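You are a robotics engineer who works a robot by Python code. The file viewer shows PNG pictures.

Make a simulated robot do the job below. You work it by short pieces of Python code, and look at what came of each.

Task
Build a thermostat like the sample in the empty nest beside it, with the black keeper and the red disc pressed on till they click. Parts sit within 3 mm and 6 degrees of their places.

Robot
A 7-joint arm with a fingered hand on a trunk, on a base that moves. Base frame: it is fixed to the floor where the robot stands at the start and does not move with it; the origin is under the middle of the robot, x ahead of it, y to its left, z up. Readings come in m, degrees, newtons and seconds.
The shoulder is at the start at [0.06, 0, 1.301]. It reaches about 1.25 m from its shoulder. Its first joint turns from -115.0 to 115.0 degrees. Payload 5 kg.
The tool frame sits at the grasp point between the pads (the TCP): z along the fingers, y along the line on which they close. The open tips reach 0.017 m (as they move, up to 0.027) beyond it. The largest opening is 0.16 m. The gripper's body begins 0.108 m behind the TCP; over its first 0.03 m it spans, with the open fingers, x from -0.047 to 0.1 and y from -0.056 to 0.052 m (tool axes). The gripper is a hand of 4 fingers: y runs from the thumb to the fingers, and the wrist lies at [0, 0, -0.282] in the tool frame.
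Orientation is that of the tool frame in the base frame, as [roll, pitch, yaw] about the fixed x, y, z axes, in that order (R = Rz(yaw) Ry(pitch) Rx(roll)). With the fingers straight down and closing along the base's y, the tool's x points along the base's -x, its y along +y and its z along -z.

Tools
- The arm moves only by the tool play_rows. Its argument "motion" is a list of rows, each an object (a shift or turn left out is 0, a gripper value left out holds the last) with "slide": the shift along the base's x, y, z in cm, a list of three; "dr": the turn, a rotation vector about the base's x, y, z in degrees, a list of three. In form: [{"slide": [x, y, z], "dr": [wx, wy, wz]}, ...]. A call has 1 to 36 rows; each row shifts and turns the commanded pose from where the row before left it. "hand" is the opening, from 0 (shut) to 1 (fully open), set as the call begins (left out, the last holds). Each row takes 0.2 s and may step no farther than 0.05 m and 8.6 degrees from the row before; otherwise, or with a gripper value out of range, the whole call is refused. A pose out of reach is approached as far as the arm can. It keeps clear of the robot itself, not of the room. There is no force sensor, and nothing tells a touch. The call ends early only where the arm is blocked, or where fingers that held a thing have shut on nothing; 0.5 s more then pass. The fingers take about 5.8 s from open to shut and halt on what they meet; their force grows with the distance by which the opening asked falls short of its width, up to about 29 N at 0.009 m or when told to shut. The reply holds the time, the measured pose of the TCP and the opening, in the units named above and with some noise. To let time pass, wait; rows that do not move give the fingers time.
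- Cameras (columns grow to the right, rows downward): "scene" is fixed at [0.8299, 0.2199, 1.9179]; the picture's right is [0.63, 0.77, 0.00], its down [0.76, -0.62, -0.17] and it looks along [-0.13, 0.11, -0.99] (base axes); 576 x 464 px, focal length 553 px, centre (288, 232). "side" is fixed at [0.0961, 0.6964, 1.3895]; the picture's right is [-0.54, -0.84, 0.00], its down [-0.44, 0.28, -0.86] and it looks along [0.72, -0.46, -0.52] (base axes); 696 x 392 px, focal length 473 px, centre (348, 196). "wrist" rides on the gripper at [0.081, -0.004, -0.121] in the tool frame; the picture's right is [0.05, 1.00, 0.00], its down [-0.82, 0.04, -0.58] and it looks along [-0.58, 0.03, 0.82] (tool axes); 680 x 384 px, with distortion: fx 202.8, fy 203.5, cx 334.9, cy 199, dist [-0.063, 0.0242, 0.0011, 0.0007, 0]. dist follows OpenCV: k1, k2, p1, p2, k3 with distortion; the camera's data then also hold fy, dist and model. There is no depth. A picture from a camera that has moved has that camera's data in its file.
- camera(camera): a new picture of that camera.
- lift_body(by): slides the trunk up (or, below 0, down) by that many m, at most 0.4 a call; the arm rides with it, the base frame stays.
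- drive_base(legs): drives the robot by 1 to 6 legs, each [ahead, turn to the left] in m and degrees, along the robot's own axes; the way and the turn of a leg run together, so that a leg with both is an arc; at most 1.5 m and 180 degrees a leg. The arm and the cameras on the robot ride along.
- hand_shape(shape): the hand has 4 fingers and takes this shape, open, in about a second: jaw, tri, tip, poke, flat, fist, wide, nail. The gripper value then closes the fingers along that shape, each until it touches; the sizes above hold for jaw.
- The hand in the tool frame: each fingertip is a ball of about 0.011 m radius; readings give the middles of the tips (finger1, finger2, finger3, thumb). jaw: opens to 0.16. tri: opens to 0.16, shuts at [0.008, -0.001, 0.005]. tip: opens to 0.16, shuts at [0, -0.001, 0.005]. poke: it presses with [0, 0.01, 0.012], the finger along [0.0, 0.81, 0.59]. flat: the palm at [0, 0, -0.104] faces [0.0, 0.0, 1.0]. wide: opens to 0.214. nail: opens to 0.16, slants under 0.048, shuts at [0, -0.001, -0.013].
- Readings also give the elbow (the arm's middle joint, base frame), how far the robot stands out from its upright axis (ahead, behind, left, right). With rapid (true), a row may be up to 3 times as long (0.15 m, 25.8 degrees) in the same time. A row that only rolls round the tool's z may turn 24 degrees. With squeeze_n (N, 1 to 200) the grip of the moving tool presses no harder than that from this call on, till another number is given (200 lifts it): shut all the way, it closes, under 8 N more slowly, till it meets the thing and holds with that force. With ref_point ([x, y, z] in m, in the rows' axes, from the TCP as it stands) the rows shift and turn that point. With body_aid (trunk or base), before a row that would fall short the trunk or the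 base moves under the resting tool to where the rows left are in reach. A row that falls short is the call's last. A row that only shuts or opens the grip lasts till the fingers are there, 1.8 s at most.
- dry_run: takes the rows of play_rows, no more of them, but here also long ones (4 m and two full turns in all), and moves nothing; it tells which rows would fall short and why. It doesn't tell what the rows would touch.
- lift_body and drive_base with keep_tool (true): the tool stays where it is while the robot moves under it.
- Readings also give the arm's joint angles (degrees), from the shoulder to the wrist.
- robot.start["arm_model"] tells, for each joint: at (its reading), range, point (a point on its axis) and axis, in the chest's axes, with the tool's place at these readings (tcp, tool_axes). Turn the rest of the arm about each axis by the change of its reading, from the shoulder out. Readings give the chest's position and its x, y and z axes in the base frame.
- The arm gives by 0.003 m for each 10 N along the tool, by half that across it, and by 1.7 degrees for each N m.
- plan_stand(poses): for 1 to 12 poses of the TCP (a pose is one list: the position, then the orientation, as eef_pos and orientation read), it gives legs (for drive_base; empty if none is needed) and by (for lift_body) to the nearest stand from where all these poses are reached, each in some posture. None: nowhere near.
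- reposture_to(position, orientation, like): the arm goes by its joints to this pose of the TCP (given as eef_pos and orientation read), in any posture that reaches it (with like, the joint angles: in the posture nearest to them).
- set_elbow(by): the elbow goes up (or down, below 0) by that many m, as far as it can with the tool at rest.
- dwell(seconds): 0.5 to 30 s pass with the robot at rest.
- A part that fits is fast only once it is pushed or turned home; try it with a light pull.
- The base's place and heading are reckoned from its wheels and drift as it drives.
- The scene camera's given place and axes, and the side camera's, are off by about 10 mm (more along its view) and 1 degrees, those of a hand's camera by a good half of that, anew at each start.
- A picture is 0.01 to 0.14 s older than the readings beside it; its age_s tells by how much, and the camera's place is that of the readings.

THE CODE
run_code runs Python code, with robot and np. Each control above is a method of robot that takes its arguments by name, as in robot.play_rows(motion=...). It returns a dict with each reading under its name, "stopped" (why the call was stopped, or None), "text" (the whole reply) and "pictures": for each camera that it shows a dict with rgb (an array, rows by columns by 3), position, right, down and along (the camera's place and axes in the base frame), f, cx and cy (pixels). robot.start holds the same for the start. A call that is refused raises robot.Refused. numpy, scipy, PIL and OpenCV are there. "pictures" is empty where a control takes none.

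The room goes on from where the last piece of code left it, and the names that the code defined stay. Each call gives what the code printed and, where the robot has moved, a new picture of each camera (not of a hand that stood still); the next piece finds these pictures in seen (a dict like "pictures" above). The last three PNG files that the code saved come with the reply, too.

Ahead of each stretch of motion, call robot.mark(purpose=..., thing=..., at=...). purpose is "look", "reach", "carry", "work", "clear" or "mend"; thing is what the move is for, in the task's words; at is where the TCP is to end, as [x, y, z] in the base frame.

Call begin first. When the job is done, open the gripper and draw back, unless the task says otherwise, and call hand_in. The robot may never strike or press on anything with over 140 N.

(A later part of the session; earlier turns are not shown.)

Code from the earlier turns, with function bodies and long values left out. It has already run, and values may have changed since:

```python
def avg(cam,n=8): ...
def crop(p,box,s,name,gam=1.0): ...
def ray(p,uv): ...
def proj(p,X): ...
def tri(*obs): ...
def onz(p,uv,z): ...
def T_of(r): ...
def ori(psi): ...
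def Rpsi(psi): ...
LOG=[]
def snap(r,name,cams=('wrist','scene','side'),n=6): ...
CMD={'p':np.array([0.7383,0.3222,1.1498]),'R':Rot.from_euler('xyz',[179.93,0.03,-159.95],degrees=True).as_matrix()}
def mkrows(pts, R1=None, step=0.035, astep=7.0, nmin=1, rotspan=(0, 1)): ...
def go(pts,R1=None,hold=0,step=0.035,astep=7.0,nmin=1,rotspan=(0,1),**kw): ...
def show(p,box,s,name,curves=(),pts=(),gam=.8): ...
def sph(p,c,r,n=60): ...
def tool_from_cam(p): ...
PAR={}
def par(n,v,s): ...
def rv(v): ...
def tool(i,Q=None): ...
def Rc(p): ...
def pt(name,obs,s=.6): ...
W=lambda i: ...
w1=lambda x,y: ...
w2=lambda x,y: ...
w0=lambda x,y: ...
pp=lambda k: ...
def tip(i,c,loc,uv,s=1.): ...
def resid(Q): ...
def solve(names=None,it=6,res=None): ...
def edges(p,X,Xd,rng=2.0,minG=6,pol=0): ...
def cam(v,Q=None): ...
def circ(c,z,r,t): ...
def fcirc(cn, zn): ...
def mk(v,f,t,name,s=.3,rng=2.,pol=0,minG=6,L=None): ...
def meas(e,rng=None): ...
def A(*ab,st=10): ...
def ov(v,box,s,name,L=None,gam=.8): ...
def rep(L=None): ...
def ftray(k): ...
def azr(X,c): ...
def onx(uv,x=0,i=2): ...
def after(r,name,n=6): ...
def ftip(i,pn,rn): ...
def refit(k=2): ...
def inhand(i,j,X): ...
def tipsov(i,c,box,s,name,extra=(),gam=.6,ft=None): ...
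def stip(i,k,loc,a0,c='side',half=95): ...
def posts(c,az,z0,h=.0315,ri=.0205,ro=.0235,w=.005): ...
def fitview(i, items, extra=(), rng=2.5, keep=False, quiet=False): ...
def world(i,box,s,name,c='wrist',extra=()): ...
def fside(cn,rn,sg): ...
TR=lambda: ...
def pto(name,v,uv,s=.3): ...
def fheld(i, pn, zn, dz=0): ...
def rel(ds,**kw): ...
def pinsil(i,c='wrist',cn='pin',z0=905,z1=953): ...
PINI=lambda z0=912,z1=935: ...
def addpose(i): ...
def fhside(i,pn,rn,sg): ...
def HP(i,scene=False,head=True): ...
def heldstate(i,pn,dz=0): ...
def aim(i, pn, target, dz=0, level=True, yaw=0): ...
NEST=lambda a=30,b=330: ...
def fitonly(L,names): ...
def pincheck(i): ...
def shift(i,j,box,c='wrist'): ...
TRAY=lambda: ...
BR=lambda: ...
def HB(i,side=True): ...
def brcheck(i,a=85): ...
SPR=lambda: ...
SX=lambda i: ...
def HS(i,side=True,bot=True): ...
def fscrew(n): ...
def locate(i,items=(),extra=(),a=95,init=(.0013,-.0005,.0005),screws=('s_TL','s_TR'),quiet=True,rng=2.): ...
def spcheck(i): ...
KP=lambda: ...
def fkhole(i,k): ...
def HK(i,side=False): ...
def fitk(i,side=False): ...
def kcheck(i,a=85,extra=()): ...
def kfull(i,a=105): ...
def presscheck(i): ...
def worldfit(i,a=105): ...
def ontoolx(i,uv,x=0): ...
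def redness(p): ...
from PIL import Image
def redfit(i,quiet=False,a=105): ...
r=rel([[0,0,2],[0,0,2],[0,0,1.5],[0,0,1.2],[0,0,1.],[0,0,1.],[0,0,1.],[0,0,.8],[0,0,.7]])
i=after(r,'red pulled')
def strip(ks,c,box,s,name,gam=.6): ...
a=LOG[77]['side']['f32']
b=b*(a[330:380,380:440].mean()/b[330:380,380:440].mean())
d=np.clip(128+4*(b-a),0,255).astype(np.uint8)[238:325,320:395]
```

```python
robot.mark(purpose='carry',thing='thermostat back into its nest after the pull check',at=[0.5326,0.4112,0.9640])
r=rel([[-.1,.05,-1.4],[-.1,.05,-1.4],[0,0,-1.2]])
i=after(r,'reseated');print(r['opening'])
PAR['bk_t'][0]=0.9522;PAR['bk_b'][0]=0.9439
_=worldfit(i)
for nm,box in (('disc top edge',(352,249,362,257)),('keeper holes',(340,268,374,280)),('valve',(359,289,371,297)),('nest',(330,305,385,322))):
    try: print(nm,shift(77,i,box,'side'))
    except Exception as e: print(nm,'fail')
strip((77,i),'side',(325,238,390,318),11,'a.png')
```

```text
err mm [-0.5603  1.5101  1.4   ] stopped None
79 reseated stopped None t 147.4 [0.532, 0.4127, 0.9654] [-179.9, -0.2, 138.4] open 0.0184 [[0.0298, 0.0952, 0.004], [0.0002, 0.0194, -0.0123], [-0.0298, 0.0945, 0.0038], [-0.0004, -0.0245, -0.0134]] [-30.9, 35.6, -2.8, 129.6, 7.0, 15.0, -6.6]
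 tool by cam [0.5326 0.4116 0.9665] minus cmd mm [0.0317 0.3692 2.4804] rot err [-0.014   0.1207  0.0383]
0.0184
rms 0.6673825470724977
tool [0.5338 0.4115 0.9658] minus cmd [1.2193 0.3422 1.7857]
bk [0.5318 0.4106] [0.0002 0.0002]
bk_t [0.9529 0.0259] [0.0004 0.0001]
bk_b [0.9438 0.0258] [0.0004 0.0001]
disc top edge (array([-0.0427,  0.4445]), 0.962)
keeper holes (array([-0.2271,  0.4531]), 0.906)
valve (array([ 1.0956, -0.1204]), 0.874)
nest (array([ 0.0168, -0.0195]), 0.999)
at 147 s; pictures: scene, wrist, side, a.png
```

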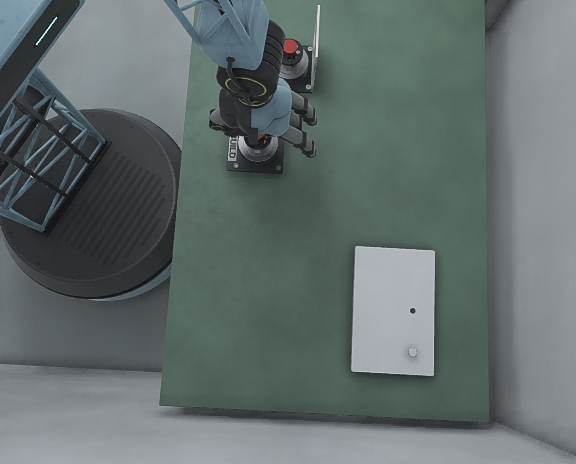

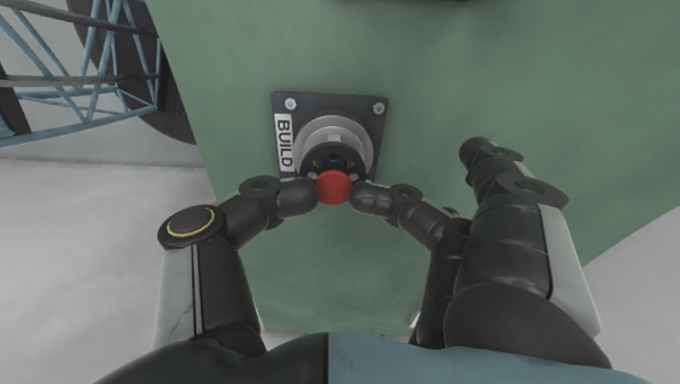

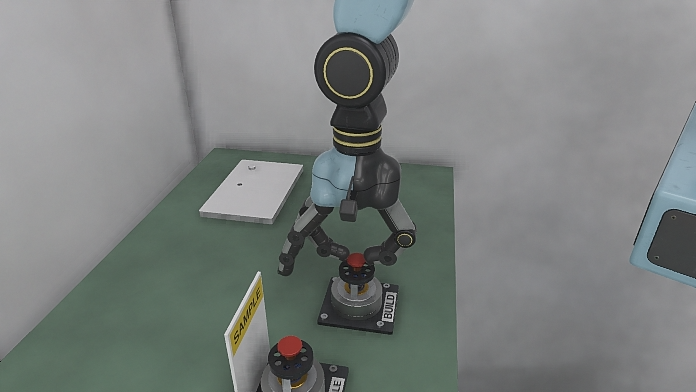

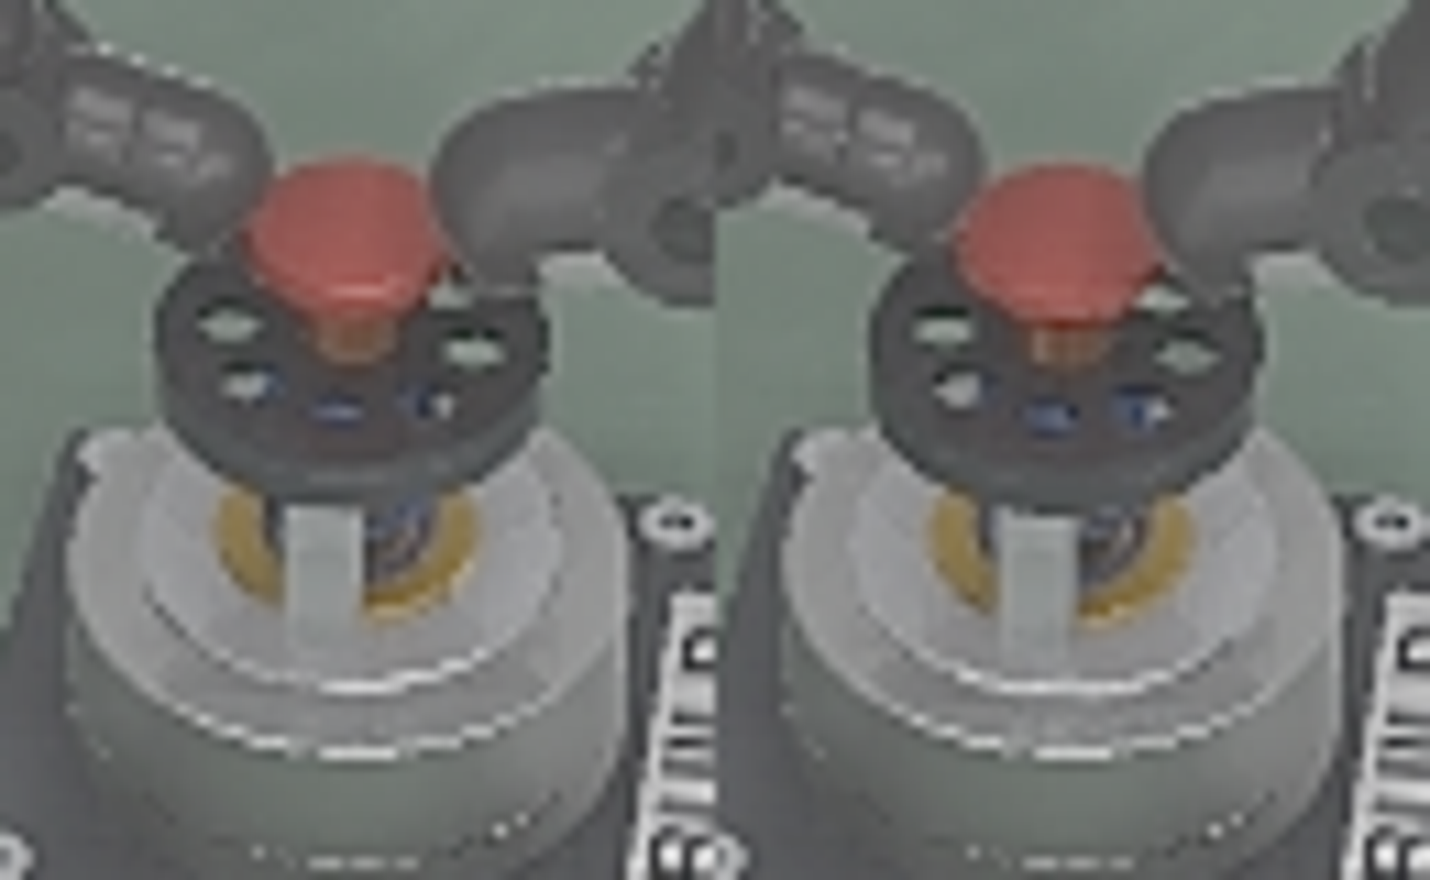

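```python
robot.mark(purpose='clear',thing='red disc / finished thermostat',at=[0.5326,0.4112,1.094])
dz=(0.5,1.0,1.8,2.6,3.0,2.6,1.5)
r=robot.play_rows(motion=[{'slide':[0,0,0]}]+[{'slide':[0,0,d]} for d in dz],hand=.052/.16);CMD['p']=CMD['p']+[0,0,sum(dz)/100]
i=after(r,'drawn back',n=10);print(r['opening'],r['stopped'])
par('br',[0.5322,0.4103],[.003,.003]);par('br_t',[0.9697,0.0139],[.003,.0005]);S=(i,'side');C=(i,'scene')
PAR['bh'][:]=PAR['bk']
it=[(fcirc('br','br_t'),A(-70,70),'br_t'),(fcirc('br','br_t'),A(-70,70),'br_t',S),(fcirc('br','br_t'),A(0,340,st=20),'br_t',C),
    (fcirc('bk','bk_b'),A(115,245),'bk_b'),(fcirc('bk','bk_b'),A(115,245),'bk_b',S),(fcirc('bk','bk_b'),A(105,255),'bk_b',C),
    (fcirc('bk','bk_t'),A(-85,-45,45,85),'bk_t'),(fcirc('bk','bk_t'),A(-85,-45,45,85),'bk_t',S)]
L=locate(i,it,['br','br_t','bk','bk_t','bk_b'],quiet=False,init=None)
print('sample',PAR['s_red'],PAR['s_keep'],PAR['s_keepb'],'nest',PAR['nest'])
show(cam(S),(245,235,405,392),6,'a.png',gam=.65);ov(C,(222,110,292,180),12,'b.png',L,gam=.65);ov(W(i),(280,50,390,160),8,'c.png',L,gam=.65)
```

```text
80 drawn back stopped None t 150.8 [0.5319, 0.4114, 1.0956] [180.0, -0.2, 138.4] open 0.0513 [[0.0302, 0.1229, -0.0129], [0.0001, 0.0357, -0.0091], [-0.0298, 0.1228, -0.0121], [0.0, -0.0387, -0.0115]] [-33.3, 20.4, -5.5, 129.1, 4.1, 30.5, -3.9]
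 tool by cam [0.5323 0.4135 1.0963] minus cmd mm [-0.2666  2.3065  2.3475] rot err [ 0.0906 -0.0253  0.1447]
0.0513 None
rms 0.5861888750551085
(80, 'wrist') nest_o 18 / 18 med 0.07 rms 0.28
(80, 'wrist') s_TL 12 / 12 med -0.02 rms 0.10
(80, 'wrist') s_TR 12 / 12 med 0.01 rms 0.11
(80, 'wrist') br_t 15 / 15 med -0.00 rms 0.23
(80, 'side') br_t 15 / 15 med -0.02 rms 0.14
(80, 'scene') br_t 17 / 18 med -0.12 rms 0.36
(80, 'wrist') bk_b 14 / 14 med -0.01 rms 0.10
(80, 'side') bk_b 14 / 14 med 0.03 rms 0.26
(80, 'scene') bk_b 16 / 16 med -0.05 rms 0.11
(80, 'wrist') bk_t 9 / 10 med 0.07 rms 0.47
(80, 'side') bk_t 10 / 10 med -0.01 rms 0.08
tool [0.5334 0.4118 1.0963] minus cmd [0.8857 0.6349 2.2678]
br [0.5319 0.4107] [0.0002 0.0002]
br_t [0.9696 0.0141] [0.0003 0.0002]
bk [0.532  0.4105] [0.0001 0.0001]
bk_t [0.9519 0.0259] [0.0004 0.0001]
bk_b [0.9438 0.0258] [0.0003 0.0001]
sample [0.97   0.0141] [0.9526 0.026 ] [0.9442 0.0258] nest [0.5322 0.41  ]
at 151 s; pictures: scene, wrist, side, a.png, b.png, c.png
```

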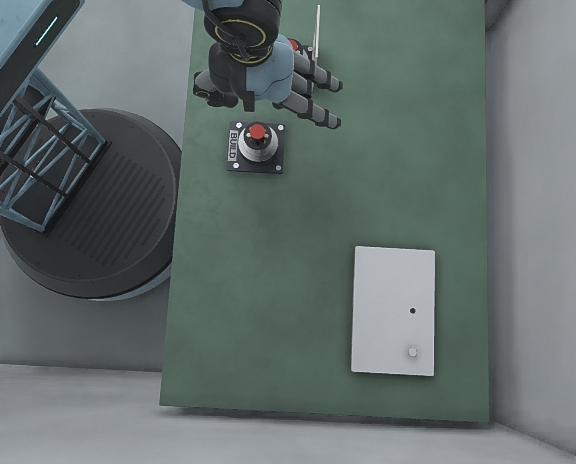

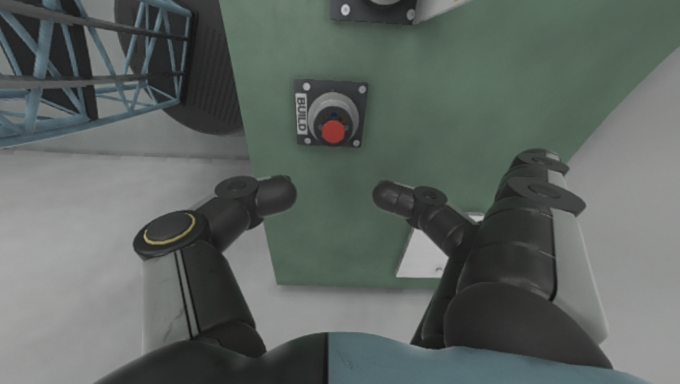

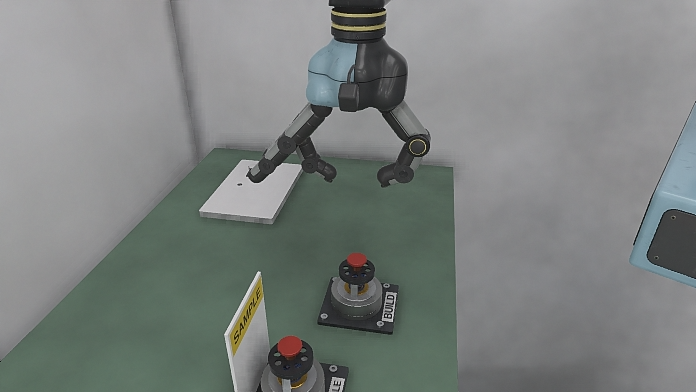

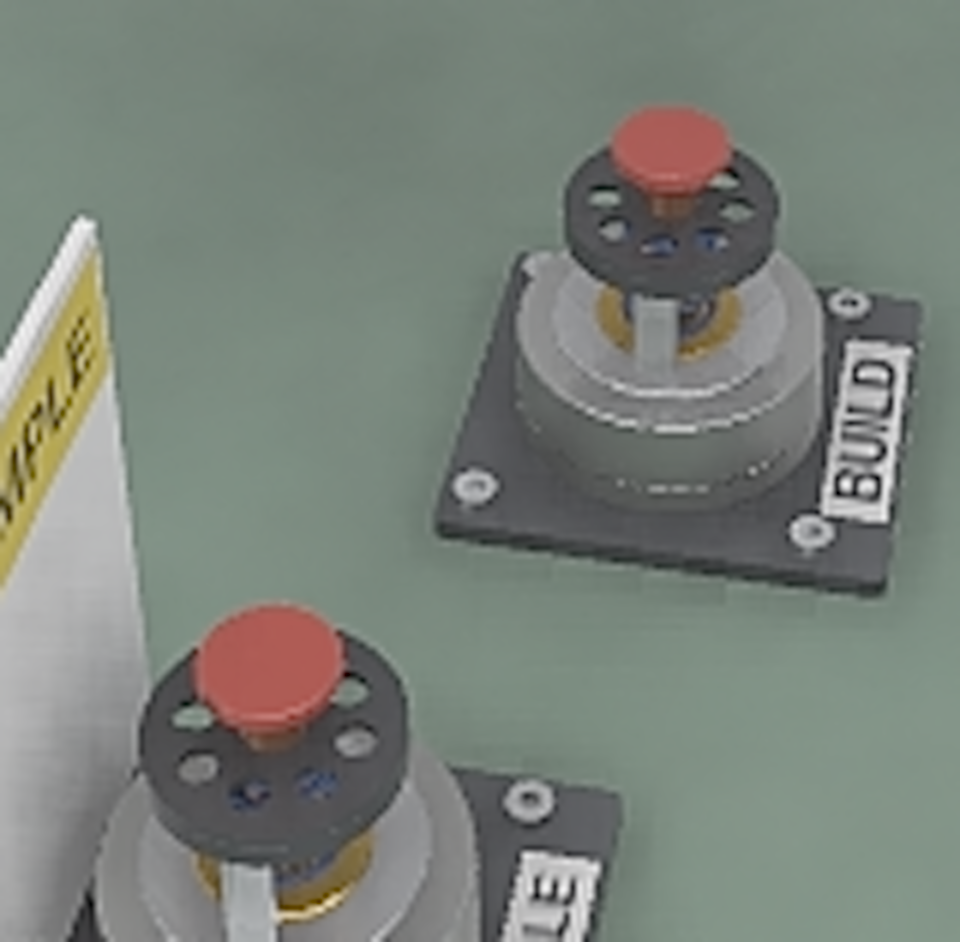

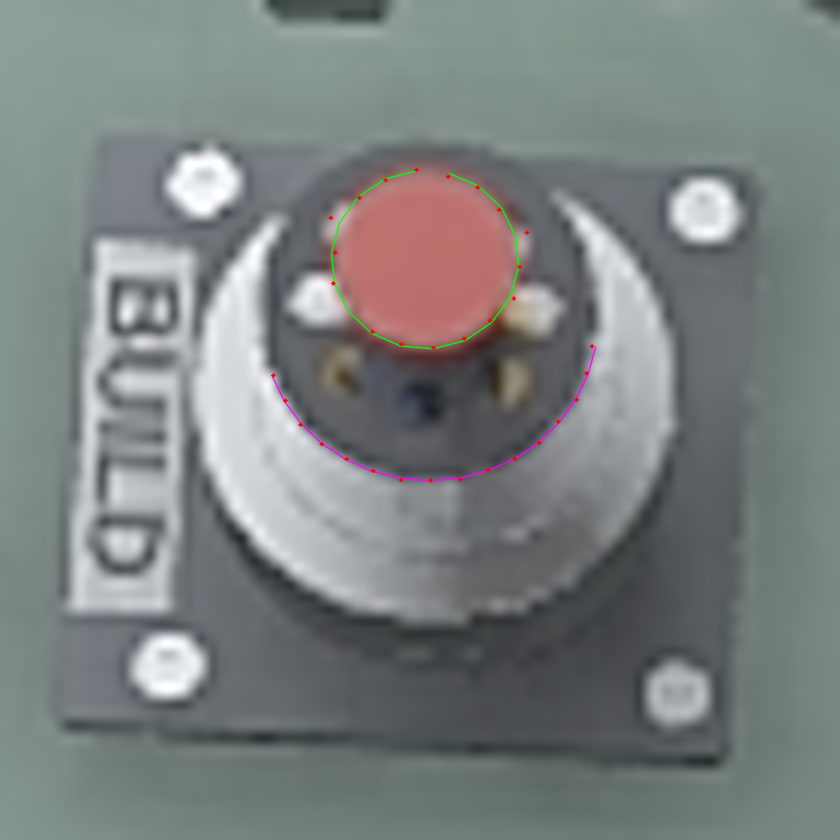

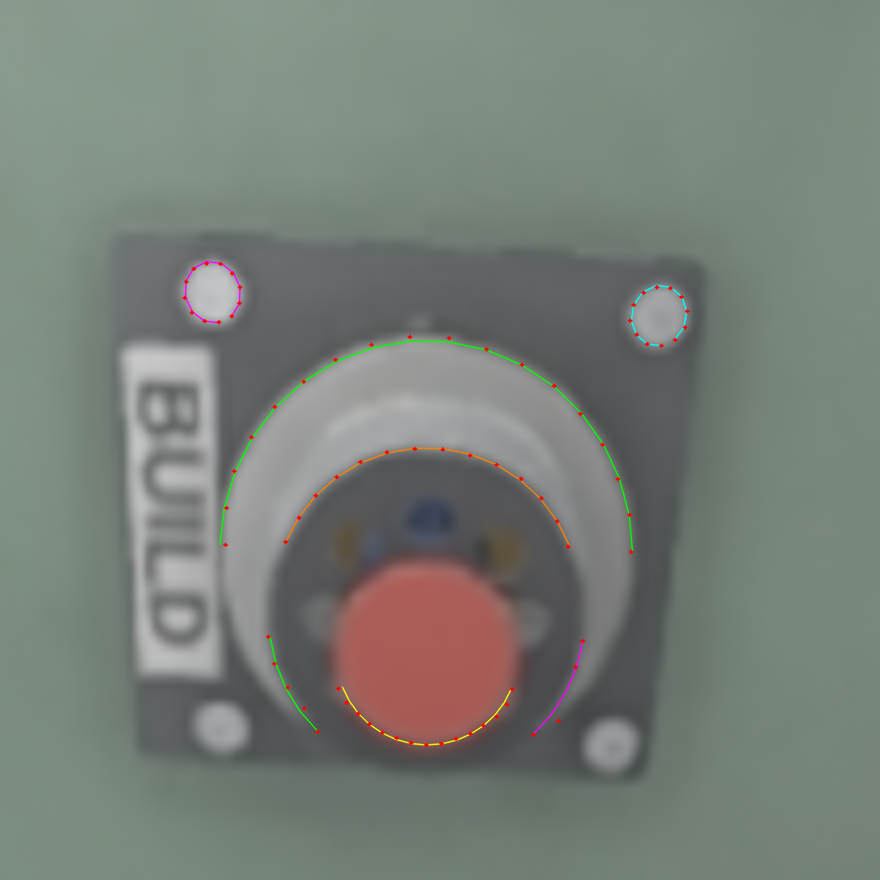

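```python
p=cam((i,'side'));g=p['f32'].mean(2)
for nm,c,rowsy,x0,x1 in (('build',PAR['bk'],(286,289),346,364),('sample',PAR['samp'],(381,384),277,296)):
    a=p['f32'][rowsy[0]:rowsy[1],x0:x1,2].mean(0);dd=np.diff(a)
    def pk(k,s):
        y=s*dd[k-1:k+2];return x0+k+1+.5*(y[0]-y[2])/(y[0]-2*y[1]+y[2])
    l=pk(dd.argmax(),1);r_=pk(dd.argmin(),-1);u=np.array([(l+r_)/2,np.mean(rowsy)])
    best=min(((np.linalg.norm(proj(p,np.array([[c[0]+.0235*np.cos(np.radians(az)),c[1]+.0235*np.sin(np.radians(az)),z]]))[0]-u),az,z) for az in np.arange(120,160,.25) for z in np.arange(.925,.945,.0005)))
    print(nm,l,r_,best)
for nm,box in (('sample',(262,333,322,388)),('sign',(222,268,270,385))):
    try: print(nm,shift(0,i,box,'side'))
    except Exception as e: print(nm,'fail')
```

```text
build 350.5632530748844 357.8346348106861 (np.float64(0.07668576418182055), np.float64(138.75), np.float64(0.9369999999999987))
sample 282.01309708319604 290.2559852898121 (np.float64(0.041155380439962405), np.float64(139.0), np.float64(0.9359999999999988))
sample (array([-0.0132, -0.0116]), 0.993)
sign (array([-0.0042,  0.0237]), 0.998)
at 151 s; pictures: none, as the robot has not moved
```

Request:
hand_in()

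```text
Handed in.
```

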